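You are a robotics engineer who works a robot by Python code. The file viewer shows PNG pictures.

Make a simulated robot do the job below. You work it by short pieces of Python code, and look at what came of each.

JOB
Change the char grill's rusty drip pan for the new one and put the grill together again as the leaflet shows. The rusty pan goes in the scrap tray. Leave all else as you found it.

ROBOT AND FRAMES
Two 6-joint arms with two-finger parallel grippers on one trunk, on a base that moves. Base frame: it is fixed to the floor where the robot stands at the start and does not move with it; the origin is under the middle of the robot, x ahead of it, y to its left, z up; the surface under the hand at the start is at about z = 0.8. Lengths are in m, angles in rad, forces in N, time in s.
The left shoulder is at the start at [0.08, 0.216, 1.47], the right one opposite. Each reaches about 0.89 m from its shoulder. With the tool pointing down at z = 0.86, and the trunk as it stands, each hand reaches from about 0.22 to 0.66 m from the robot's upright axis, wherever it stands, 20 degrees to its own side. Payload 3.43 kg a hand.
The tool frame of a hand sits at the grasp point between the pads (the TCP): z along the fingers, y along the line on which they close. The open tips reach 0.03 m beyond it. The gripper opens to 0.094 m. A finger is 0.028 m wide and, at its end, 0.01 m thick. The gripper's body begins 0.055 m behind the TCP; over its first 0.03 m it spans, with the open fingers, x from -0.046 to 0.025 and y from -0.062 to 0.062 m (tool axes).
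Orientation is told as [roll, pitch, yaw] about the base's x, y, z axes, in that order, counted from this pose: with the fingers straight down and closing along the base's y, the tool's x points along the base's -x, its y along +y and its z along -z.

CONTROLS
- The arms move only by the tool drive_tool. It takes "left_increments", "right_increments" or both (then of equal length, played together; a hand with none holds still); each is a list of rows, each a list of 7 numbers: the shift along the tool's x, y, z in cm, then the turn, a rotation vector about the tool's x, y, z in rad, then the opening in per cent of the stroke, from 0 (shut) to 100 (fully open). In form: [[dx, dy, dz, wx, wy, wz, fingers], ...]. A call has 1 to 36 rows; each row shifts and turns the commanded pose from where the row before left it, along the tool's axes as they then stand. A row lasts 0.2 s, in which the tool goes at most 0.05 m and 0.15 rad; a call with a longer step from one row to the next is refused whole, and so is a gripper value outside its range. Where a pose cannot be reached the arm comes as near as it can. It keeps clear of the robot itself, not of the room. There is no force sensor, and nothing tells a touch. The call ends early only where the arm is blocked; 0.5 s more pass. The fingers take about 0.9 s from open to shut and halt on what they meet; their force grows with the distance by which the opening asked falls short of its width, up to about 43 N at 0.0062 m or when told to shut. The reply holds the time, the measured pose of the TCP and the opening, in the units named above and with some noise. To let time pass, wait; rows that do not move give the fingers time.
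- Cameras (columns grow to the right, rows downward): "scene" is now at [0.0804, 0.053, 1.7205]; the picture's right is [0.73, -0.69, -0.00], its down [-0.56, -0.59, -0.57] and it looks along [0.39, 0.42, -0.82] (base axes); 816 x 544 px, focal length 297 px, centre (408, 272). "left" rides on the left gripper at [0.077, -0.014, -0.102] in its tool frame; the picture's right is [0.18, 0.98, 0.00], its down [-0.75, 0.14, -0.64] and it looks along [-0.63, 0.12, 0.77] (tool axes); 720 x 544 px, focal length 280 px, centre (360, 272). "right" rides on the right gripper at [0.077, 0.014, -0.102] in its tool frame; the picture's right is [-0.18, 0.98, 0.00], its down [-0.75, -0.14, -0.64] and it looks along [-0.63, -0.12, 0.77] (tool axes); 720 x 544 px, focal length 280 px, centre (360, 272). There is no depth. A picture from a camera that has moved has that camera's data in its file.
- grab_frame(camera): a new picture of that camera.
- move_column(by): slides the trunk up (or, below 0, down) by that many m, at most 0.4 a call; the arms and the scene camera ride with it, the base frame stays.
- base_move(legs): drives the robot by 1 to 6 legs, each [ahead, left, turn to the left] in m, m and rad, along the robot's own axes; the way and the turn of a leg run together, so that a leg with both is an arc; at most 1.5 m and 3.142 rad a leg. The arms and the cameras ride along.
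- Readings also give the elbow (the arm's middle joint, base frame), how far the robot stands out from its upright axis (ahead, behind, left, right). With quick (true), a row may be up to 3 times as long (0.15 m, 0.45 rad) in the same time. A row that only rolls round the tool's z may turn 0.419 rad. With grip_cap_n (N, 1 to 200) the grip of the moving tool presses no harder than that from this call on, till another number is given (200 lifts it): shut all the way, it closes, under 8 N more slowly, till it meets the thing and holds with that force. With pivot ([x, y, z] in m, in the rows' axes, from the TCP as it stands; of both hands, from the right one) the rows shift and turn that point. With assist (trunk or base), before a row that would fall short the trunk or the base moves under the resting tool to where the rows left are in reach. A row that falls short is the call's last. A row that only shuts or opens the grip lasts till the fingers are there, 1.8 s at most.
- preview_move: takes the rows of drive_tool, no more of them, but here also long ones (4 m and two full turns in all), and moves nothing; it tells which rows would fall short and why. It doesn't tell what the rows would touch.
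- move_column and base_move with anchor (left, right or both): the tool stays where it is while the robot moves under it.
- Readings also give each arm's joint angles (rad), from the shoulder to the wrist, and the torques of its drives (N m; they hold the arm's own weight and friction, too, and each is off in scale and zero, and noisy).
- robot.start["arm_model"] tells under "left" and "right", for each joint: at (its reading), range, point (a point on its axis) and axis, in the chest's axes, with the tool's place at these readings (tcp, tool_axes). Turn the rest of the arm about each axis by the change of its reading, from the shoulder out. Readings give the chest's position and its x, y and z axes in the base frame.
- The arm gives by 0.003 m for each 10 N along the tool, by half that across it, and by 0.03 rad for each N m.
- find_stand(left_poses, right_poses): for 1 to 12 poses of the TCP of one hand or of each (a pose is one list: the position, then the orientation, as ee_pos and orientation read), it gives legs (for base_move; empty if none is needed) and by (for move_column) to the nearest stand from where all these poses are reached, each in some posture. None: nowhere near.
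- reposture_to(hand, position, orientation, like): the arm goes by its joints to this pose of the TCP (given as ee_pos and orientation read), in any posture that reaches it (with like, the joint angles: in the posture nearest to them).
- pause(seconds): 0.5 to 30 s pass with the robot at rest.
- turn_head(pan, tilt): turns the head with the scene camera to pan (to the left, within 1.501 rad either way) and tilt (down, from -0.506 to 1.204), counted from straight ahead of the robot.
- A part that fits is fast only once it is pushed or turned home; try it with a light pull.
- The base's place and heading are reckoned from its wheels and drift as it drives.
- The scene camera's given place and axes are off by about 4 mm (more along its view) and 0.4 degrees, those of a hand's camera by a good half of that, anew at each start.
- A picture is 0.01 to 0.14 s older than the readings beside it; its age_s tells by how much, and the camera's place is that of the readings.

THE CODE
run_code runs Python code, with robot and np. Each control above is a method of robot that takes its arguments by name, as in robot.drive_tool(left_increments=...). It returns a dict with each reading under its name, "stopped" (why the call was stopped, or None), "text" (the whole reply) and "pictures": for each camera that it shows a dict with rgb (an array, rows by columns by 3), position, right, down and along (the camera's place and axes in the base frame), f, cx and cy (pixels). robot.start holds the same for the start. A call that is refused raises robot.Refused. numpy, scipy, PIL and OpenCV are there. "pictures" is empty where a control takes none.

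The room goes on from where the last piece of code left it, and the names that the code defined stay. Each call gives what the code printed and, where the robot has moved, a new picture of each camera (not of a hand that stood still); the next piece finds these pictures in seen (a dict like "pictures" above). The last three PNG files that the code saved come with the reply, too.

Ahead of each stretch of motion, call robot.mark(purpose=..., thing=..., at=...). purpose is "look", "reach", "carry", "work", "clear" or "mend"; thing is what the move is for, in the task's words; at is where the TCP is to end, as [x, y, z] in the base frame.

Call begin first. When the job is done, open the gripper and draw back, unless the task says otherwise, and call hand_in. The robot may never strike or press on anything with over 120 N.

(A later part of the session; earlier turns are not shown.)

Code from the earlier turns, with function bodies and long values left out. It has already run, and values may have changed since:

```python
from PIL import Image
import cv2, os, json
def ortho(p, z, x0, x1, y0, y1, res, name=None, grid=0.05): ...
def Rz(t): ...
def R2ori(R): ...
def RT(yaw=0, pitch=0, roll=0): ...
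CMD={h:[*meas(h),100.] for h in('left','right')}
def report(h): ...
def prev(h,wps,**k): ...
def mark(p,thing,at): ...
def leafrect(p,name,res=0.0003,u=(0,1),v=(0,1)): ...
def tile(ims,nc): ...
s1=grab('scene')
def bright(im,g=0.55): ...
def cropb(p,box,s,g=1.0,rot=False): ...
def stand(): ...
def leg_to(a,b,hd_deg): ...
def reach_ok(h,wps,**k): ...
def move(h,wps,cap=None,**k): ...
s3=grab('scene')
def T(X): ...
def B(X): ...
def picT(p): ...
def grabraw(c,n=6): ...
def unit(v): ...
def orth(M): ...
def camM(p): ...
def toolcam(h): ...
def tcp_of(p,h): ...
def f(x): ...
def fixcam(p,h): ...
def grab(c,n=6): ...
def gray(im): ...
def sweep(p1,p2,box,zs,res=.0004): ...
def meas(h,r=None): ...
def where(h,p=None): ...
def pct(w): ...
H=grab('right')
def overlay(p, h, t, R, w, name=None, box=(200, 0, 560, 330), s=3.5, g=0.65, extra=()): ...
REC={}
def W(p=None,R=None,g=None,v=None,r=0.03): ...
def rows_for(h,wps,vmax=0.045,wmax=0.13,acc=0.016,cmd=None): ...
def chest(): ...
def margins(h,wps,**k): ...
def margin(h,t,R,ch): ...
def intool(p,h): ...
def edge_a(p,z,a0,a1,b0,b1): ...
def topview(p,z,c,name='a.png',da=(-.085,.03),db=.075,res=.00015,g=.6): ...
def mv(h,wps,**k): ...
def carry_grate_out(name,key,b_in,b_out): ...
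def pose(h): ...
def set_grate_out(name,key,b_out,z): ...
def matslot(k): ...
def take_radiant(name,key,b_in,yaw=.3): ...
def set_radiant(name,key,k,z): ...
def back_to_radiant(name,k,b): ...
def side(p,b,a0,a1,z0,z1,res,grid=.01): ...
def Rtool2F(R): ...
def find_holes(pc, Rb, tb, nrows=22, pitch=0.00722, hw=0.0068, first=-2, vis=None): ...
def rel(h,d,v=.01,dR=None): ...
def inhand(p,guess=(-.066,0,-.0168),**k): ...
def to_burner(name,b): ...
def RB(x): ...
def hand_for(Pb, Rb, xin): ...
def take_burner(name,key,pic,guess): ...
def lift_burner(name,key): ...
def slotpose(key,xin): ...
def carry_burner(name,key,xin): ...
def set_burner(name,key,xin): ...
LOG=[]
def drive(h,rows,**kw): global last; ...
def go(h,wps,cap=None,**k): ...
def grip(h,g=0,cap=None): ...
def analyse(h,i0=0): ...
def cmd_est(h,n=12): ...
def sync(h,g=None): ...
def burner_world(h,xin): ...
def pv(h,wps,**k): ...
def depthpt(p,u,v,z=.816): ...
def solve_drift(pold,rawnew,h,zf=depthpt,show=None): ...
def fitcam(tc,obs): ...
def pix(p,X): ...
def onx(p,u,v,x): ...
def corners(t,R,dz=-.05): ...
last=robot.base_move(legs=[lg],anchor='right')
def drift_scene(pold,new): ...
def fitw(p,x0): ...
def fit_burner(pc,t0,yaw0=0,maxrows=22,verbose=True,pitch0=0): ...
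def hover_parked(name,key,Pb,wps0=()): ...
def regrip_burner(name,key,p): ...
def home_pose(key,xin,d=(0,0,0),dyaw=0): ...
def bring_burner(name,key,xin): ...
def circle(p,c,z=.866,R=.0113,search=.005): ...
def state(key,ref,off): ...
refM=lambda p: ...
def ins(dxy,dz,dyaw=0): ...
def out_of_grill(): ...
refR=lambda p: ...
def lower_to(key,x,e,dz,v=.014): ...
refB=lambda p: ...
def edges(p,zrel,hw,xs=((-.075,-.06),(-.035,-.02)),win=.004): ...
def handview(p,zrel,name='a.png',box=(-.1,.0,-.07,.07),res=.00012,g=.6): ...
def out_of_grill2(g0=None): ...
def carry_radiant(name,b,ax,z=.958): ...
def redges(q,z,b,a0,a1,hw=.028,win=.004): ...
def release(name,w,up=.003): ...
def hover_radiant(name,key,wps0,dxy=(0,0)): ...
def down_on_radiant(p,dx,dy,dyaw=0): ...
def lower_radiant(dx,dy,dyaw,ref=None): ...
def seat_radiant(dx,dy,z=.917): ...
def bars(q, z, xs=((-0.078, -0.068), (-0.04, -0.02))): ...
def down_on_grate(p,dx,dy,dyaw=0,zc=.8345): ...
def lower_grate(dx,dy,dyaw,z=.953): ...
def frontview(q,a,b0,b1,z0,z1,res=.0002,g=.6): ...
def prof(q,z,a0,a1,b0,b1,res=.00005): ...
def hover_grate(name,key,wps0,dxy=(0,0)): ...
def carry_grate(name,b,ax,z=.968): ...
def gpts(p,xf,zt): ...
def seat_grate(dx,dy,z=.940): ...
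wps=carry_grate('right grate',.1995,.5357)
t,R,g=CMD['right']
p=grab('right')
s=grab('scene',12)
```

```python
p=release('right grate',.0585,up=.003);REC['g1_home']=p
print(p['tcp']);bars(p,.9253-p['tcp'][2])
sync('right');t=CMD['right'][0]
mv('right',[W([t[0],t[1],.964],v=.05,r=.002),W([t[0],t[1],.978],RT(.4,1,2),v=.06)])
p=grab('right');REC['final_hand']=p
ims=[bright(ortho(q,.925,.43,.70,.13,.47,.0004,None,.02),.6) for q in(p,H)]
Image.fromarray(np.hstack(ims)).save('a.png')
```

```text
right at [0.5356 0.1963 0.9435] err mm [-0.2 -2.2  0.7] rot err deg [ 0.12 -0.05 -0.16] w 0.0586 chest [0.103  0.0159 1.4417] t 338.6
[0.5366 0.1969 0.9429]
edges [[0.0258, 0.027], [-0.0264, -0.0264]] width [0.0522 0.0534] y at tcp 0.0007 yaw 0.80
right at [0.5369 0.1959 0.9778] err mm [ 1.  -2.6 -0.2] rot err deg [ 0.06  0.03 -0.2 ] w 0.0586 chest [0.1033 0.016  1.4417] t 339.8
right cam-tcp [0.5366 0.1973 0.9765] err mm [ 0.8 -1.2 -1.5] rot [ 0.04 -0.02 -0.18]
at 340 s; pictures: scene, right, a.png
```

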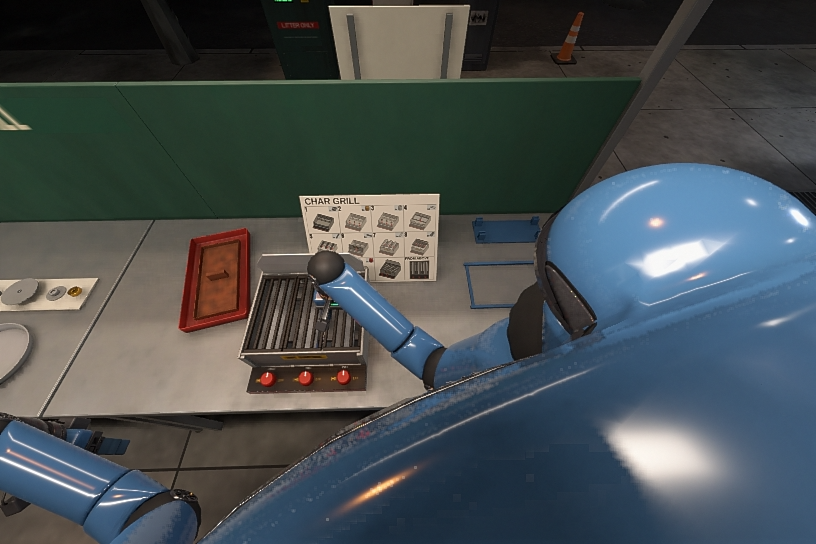

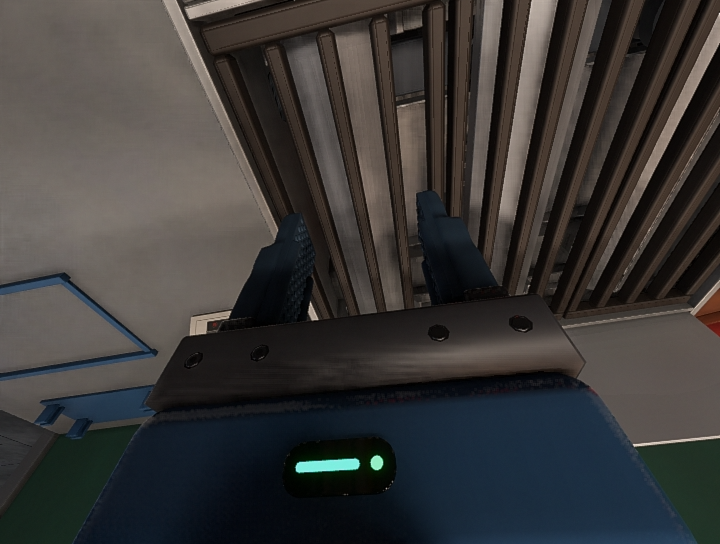

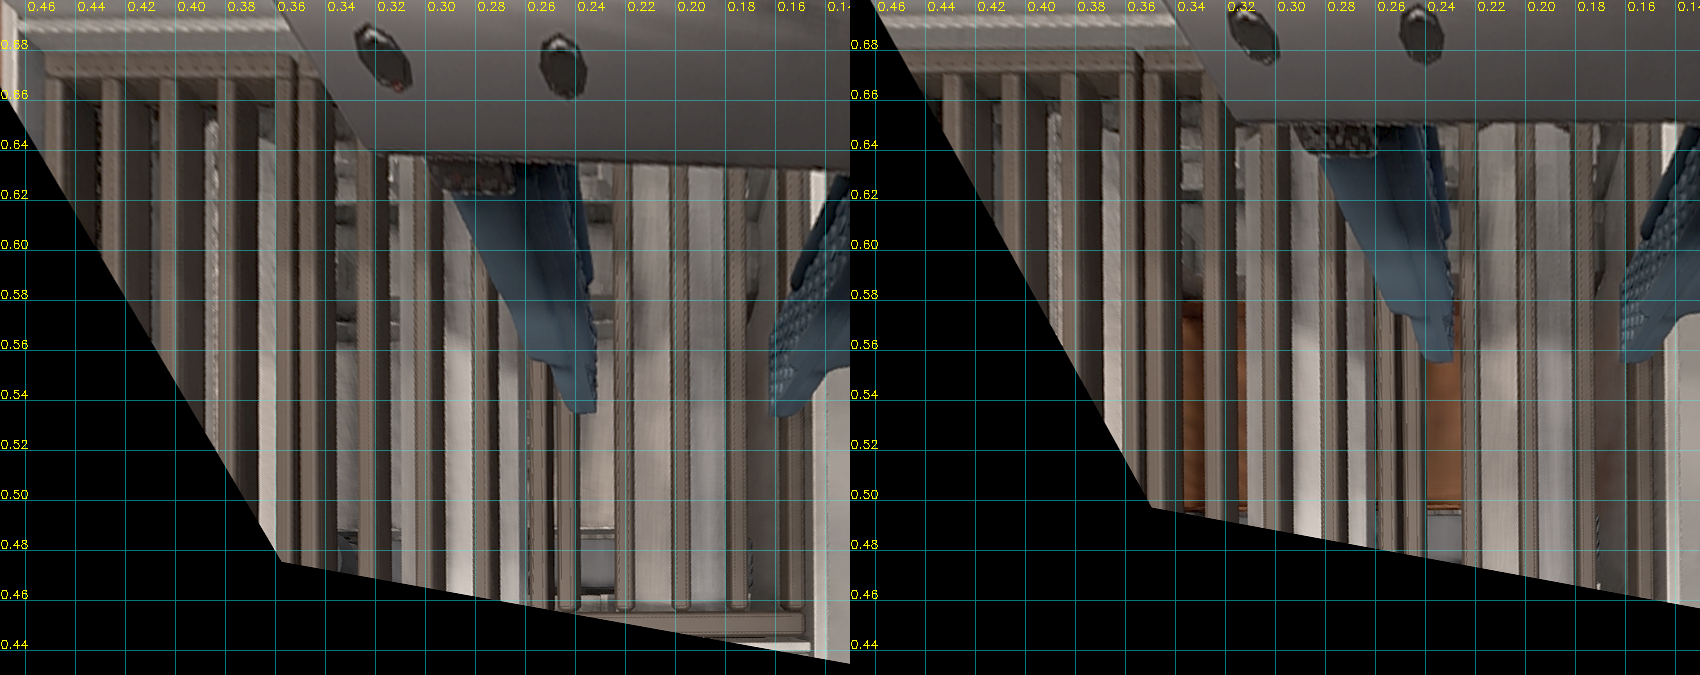

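```python
tg=[.57,-.22,1.0];mark('clear','char grill',tg)
sync('right')
wps=[W([.556,.09,.99],RT(0,4,6),r=.04),W([.595,-.08,.995],RT(2,5,5),100,r=.06),W(tg,RT(5,4,2))]
pv('right',wps);mv('right',wps)
s=grab('scene',12)
Image.fromarray(cv2.resize(bright(s['rgb'][215:405,165:400],.8),None,fx=5,fy=5,interpolation=cv2.INTER_CUBIC)).save('a.png')
print(last['left_width'],T(last['left_ee_pos']) if 'left_ee_pos' in last else [k for k in last if 'left' in k])
for k in('S1','s1','s2','s3'):
    q=globals()[k];print(k,q['position'],q['along'])
print(s['position'],s['along'])
```

```text
stretch 0.22 wrist [ 0.06  0.06  0.06  0.06  0.06  0.04  0.03  0.01 -0.01 -0.03 -0.04 -0.04]
12 right hand would fall short: row 10 (row 10: joint 5 at its end (1 is at the shoulder); short by 0.041 m and 0.017 rad; the last pose is in reach with the trunk moved by 0.05 m; with assist the robot looks for a place from which the rows are in reach)
PREVIEW right hand would fall short: row 10 (row 10: joint 5 at its end (1 is at the shoulder); short by 0.041 m and 0.017 rad; the last pose is in reach with the trunk moved by 0.05 m; with assist the robot looks for a place from which the rows are in reach)
Traceback (most recent call last):
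  File "code136", line 4, in <module>
    pv('right',wps);mv('right',wps)
                    ~~^^^^^^^^^^^^^
  File "code30", line 3, in mv
    sync(h);move(h,wps,**k);p=grab(h,1);where(h,p);return p
            ~~~~^^^^^^^^^^^
  File "code14", line 16, in move
    assert reach_ok(h,wps,**k)
           ~~~~~~~~^^^^^^^^^^^
AssertionError
at 340 s; pictures: scene
```

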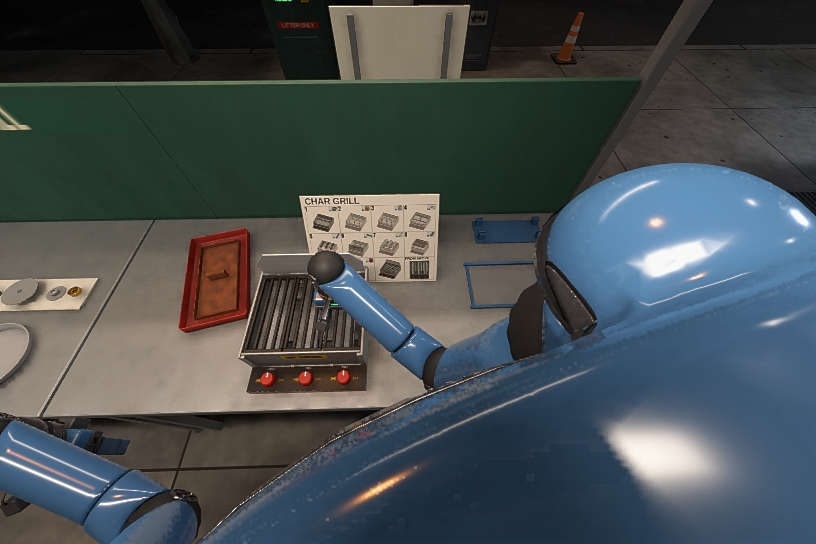

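```python
tg=[.59,-.22,.955];mark('clear','char grill',tg)
sync('right')
wps=[W([.556,.09,.986],RT(0,4,5),r=.04),W([.605,-.08,.965],RT(1,4,3),100,r=.06),W(tg,RT(4,4,1))]
margins('right',wps);mv('right',wps)
s=grab('scene',12)
Image.fromarray(cv2.resize(bright(s['rgb'][215:405,165:400],.8),None,fx=5,fy=5,interpolation=cv2.INTER_CUBIC)).save('a.png')
print(last['left_width'],meas('left')[0])
for k in('S1','s1','s2','s3'):
    q=globals()[k];print(k,q['position'],q['along'])
print(s['position'],s['along'])
```

```text
stretch 0.219 wrist [0.06 0.06 0.07 0.07 0.08 0.09 0.1  0.1  0.11 0.11 0.12 0.12]
right at [ 0.5906 -0.2176  0.954 ] err mm [ 0.6  2.4 -1. ] rot err deg [ 0.03 -0.01  0.16] w 0.0927 chest [0.1031 0.0161 1.4417] t 342.7
right cam-tcp [ 0.5896 -0.2184  0.9537] err mm [-0.4  1.6 -1.3] rot [0.05 0.04 0.08]
0.0597 [0.2342 0.6844 0.9616]
S1 [0.0806 0.0533 1.7199] [ 0.394   0.416  -0.8196]
s1 [0.09   0.0351 1.7199] [ 0.473   0.3233 -0.8196]
s2 [0.0897 0.034  1.721 ] [ 0.4732  0.3239 -0.8192]
s3 [0.1473 0.1049 1.722 ] [ 0.1031  0.5638 -0.8195]
[0.1985 0.0309 1.6894] [ 0.5415 -0.014  -0.8406]
at 343 s; pictures: scene, right, a.png
```

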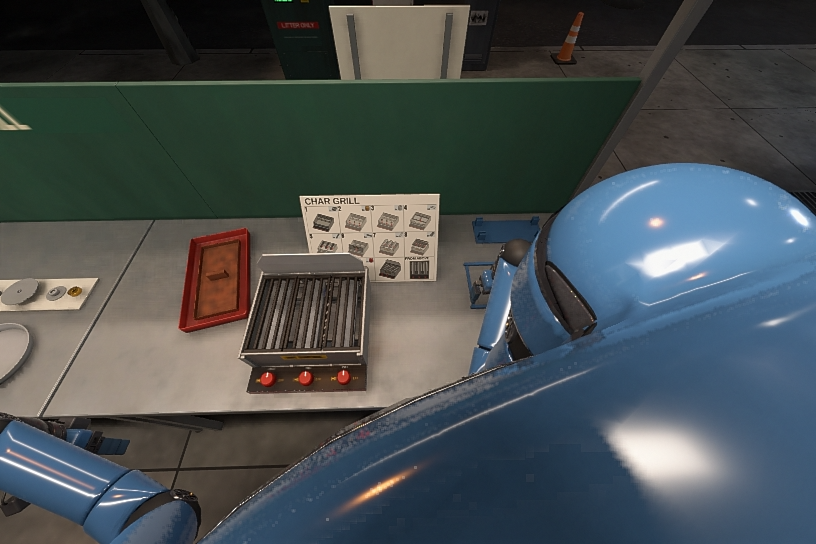

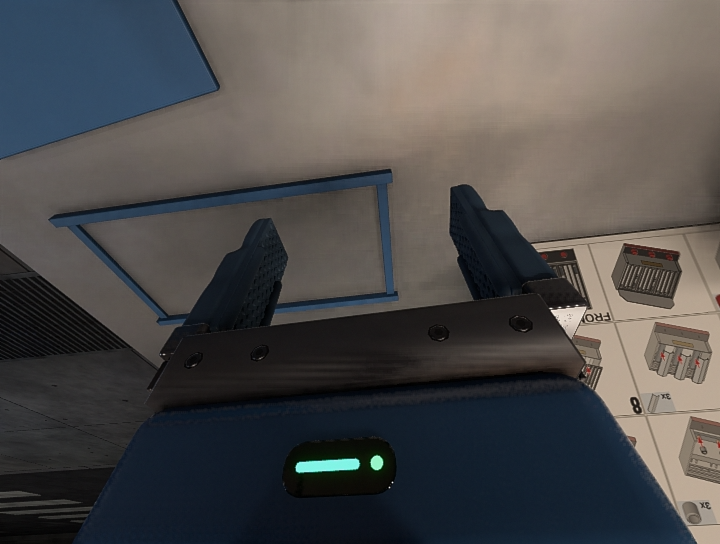

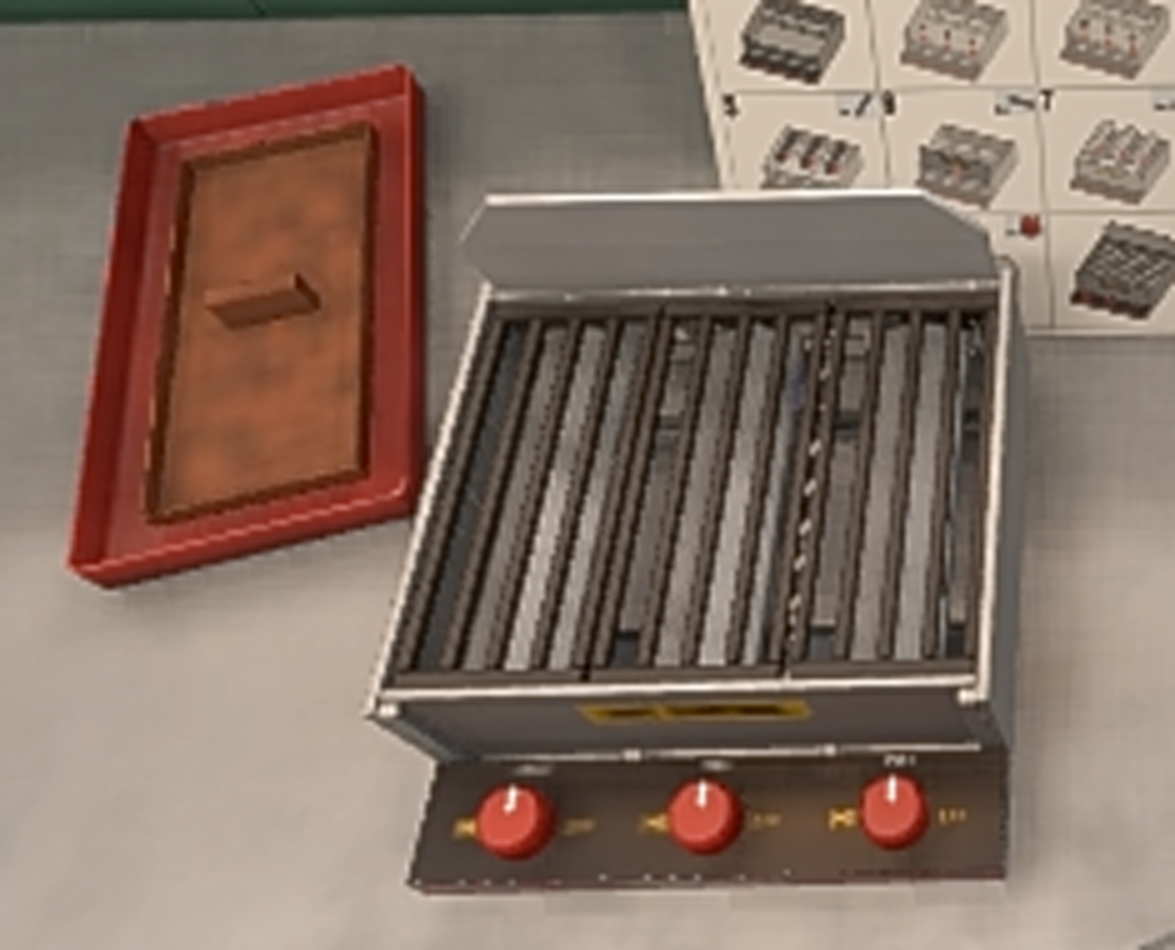

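```python
ims=[bright(ortho(q,.805,.25,1.1,-.7,1.5,.0016,None,.1),.8) for q in (s1,s3,s)]
Image.fromarray(np.vstack(ims)).save('a.png')
ims=[bright(ortho(q,.925,.32,.74,.1,.5,.0008,None,0),.8) for q in (s1,s3,s)]
Image.fromarray(np.hstack(ims)).save('b.png')
```

```text
at 343 s; pictures: a.png, b.png
```

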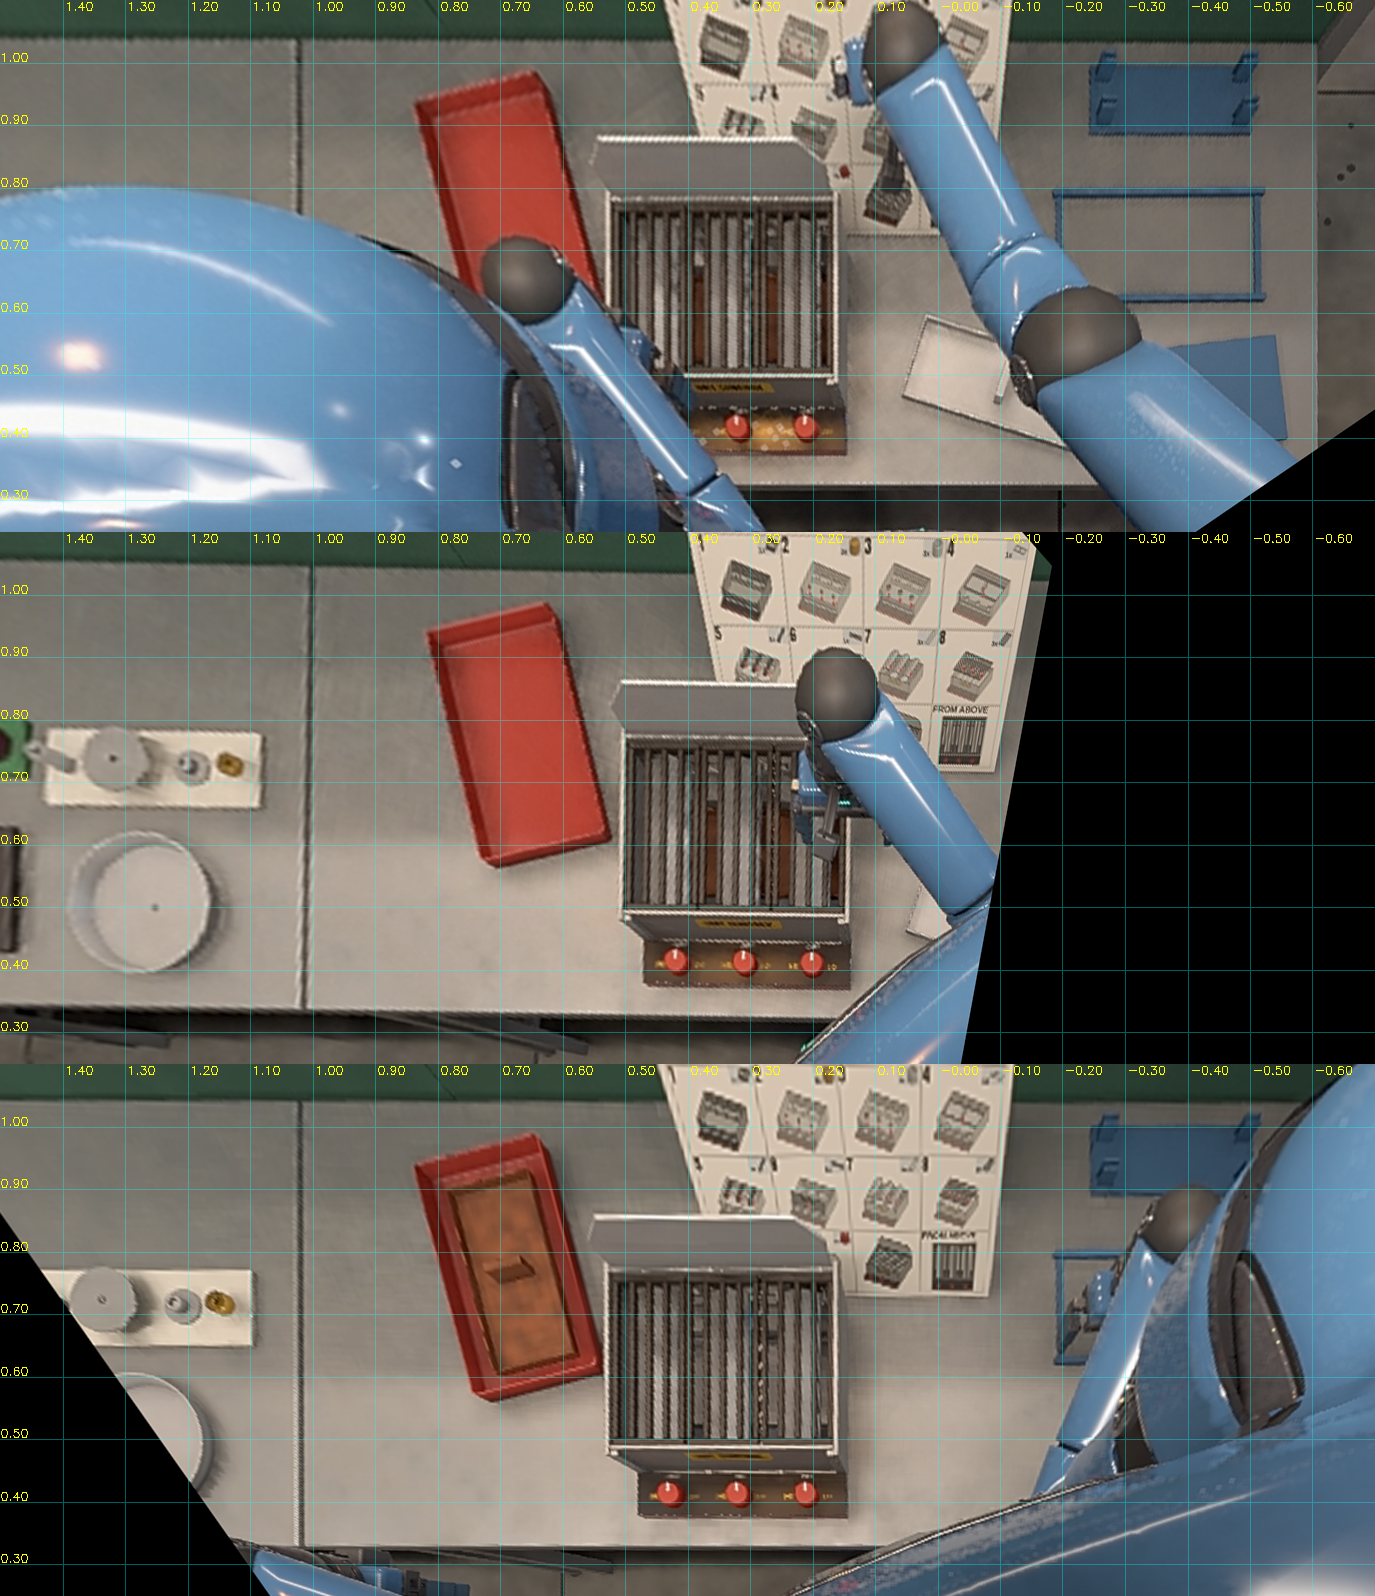

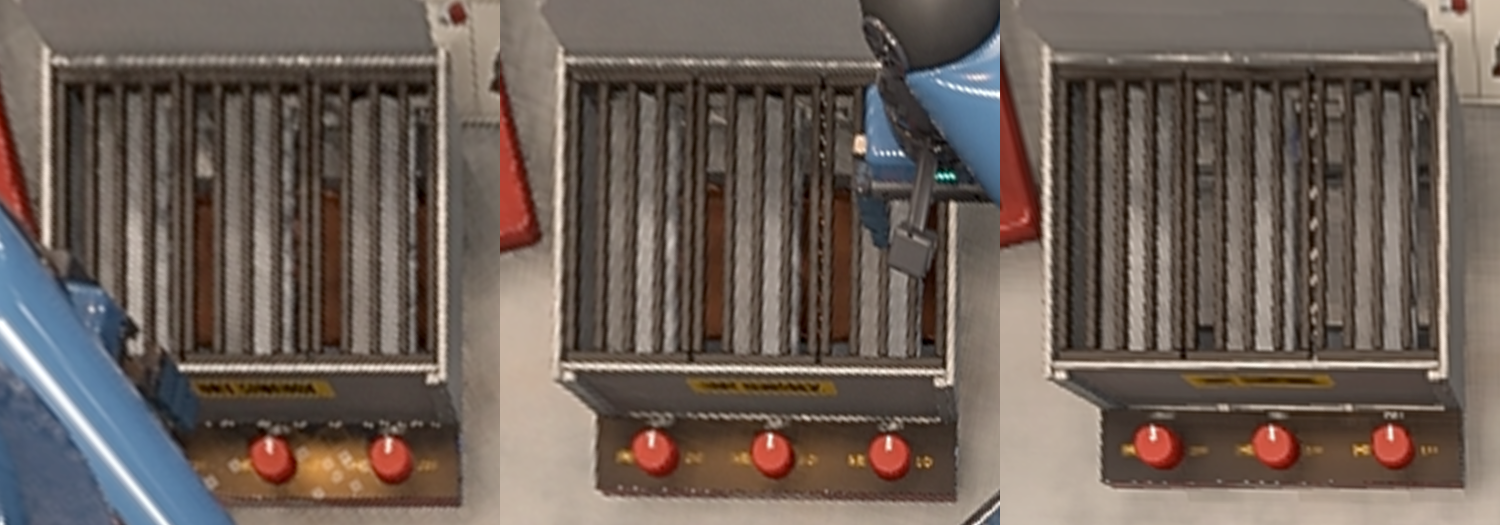

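Request:
hand_in()

```text
Handed in.
```

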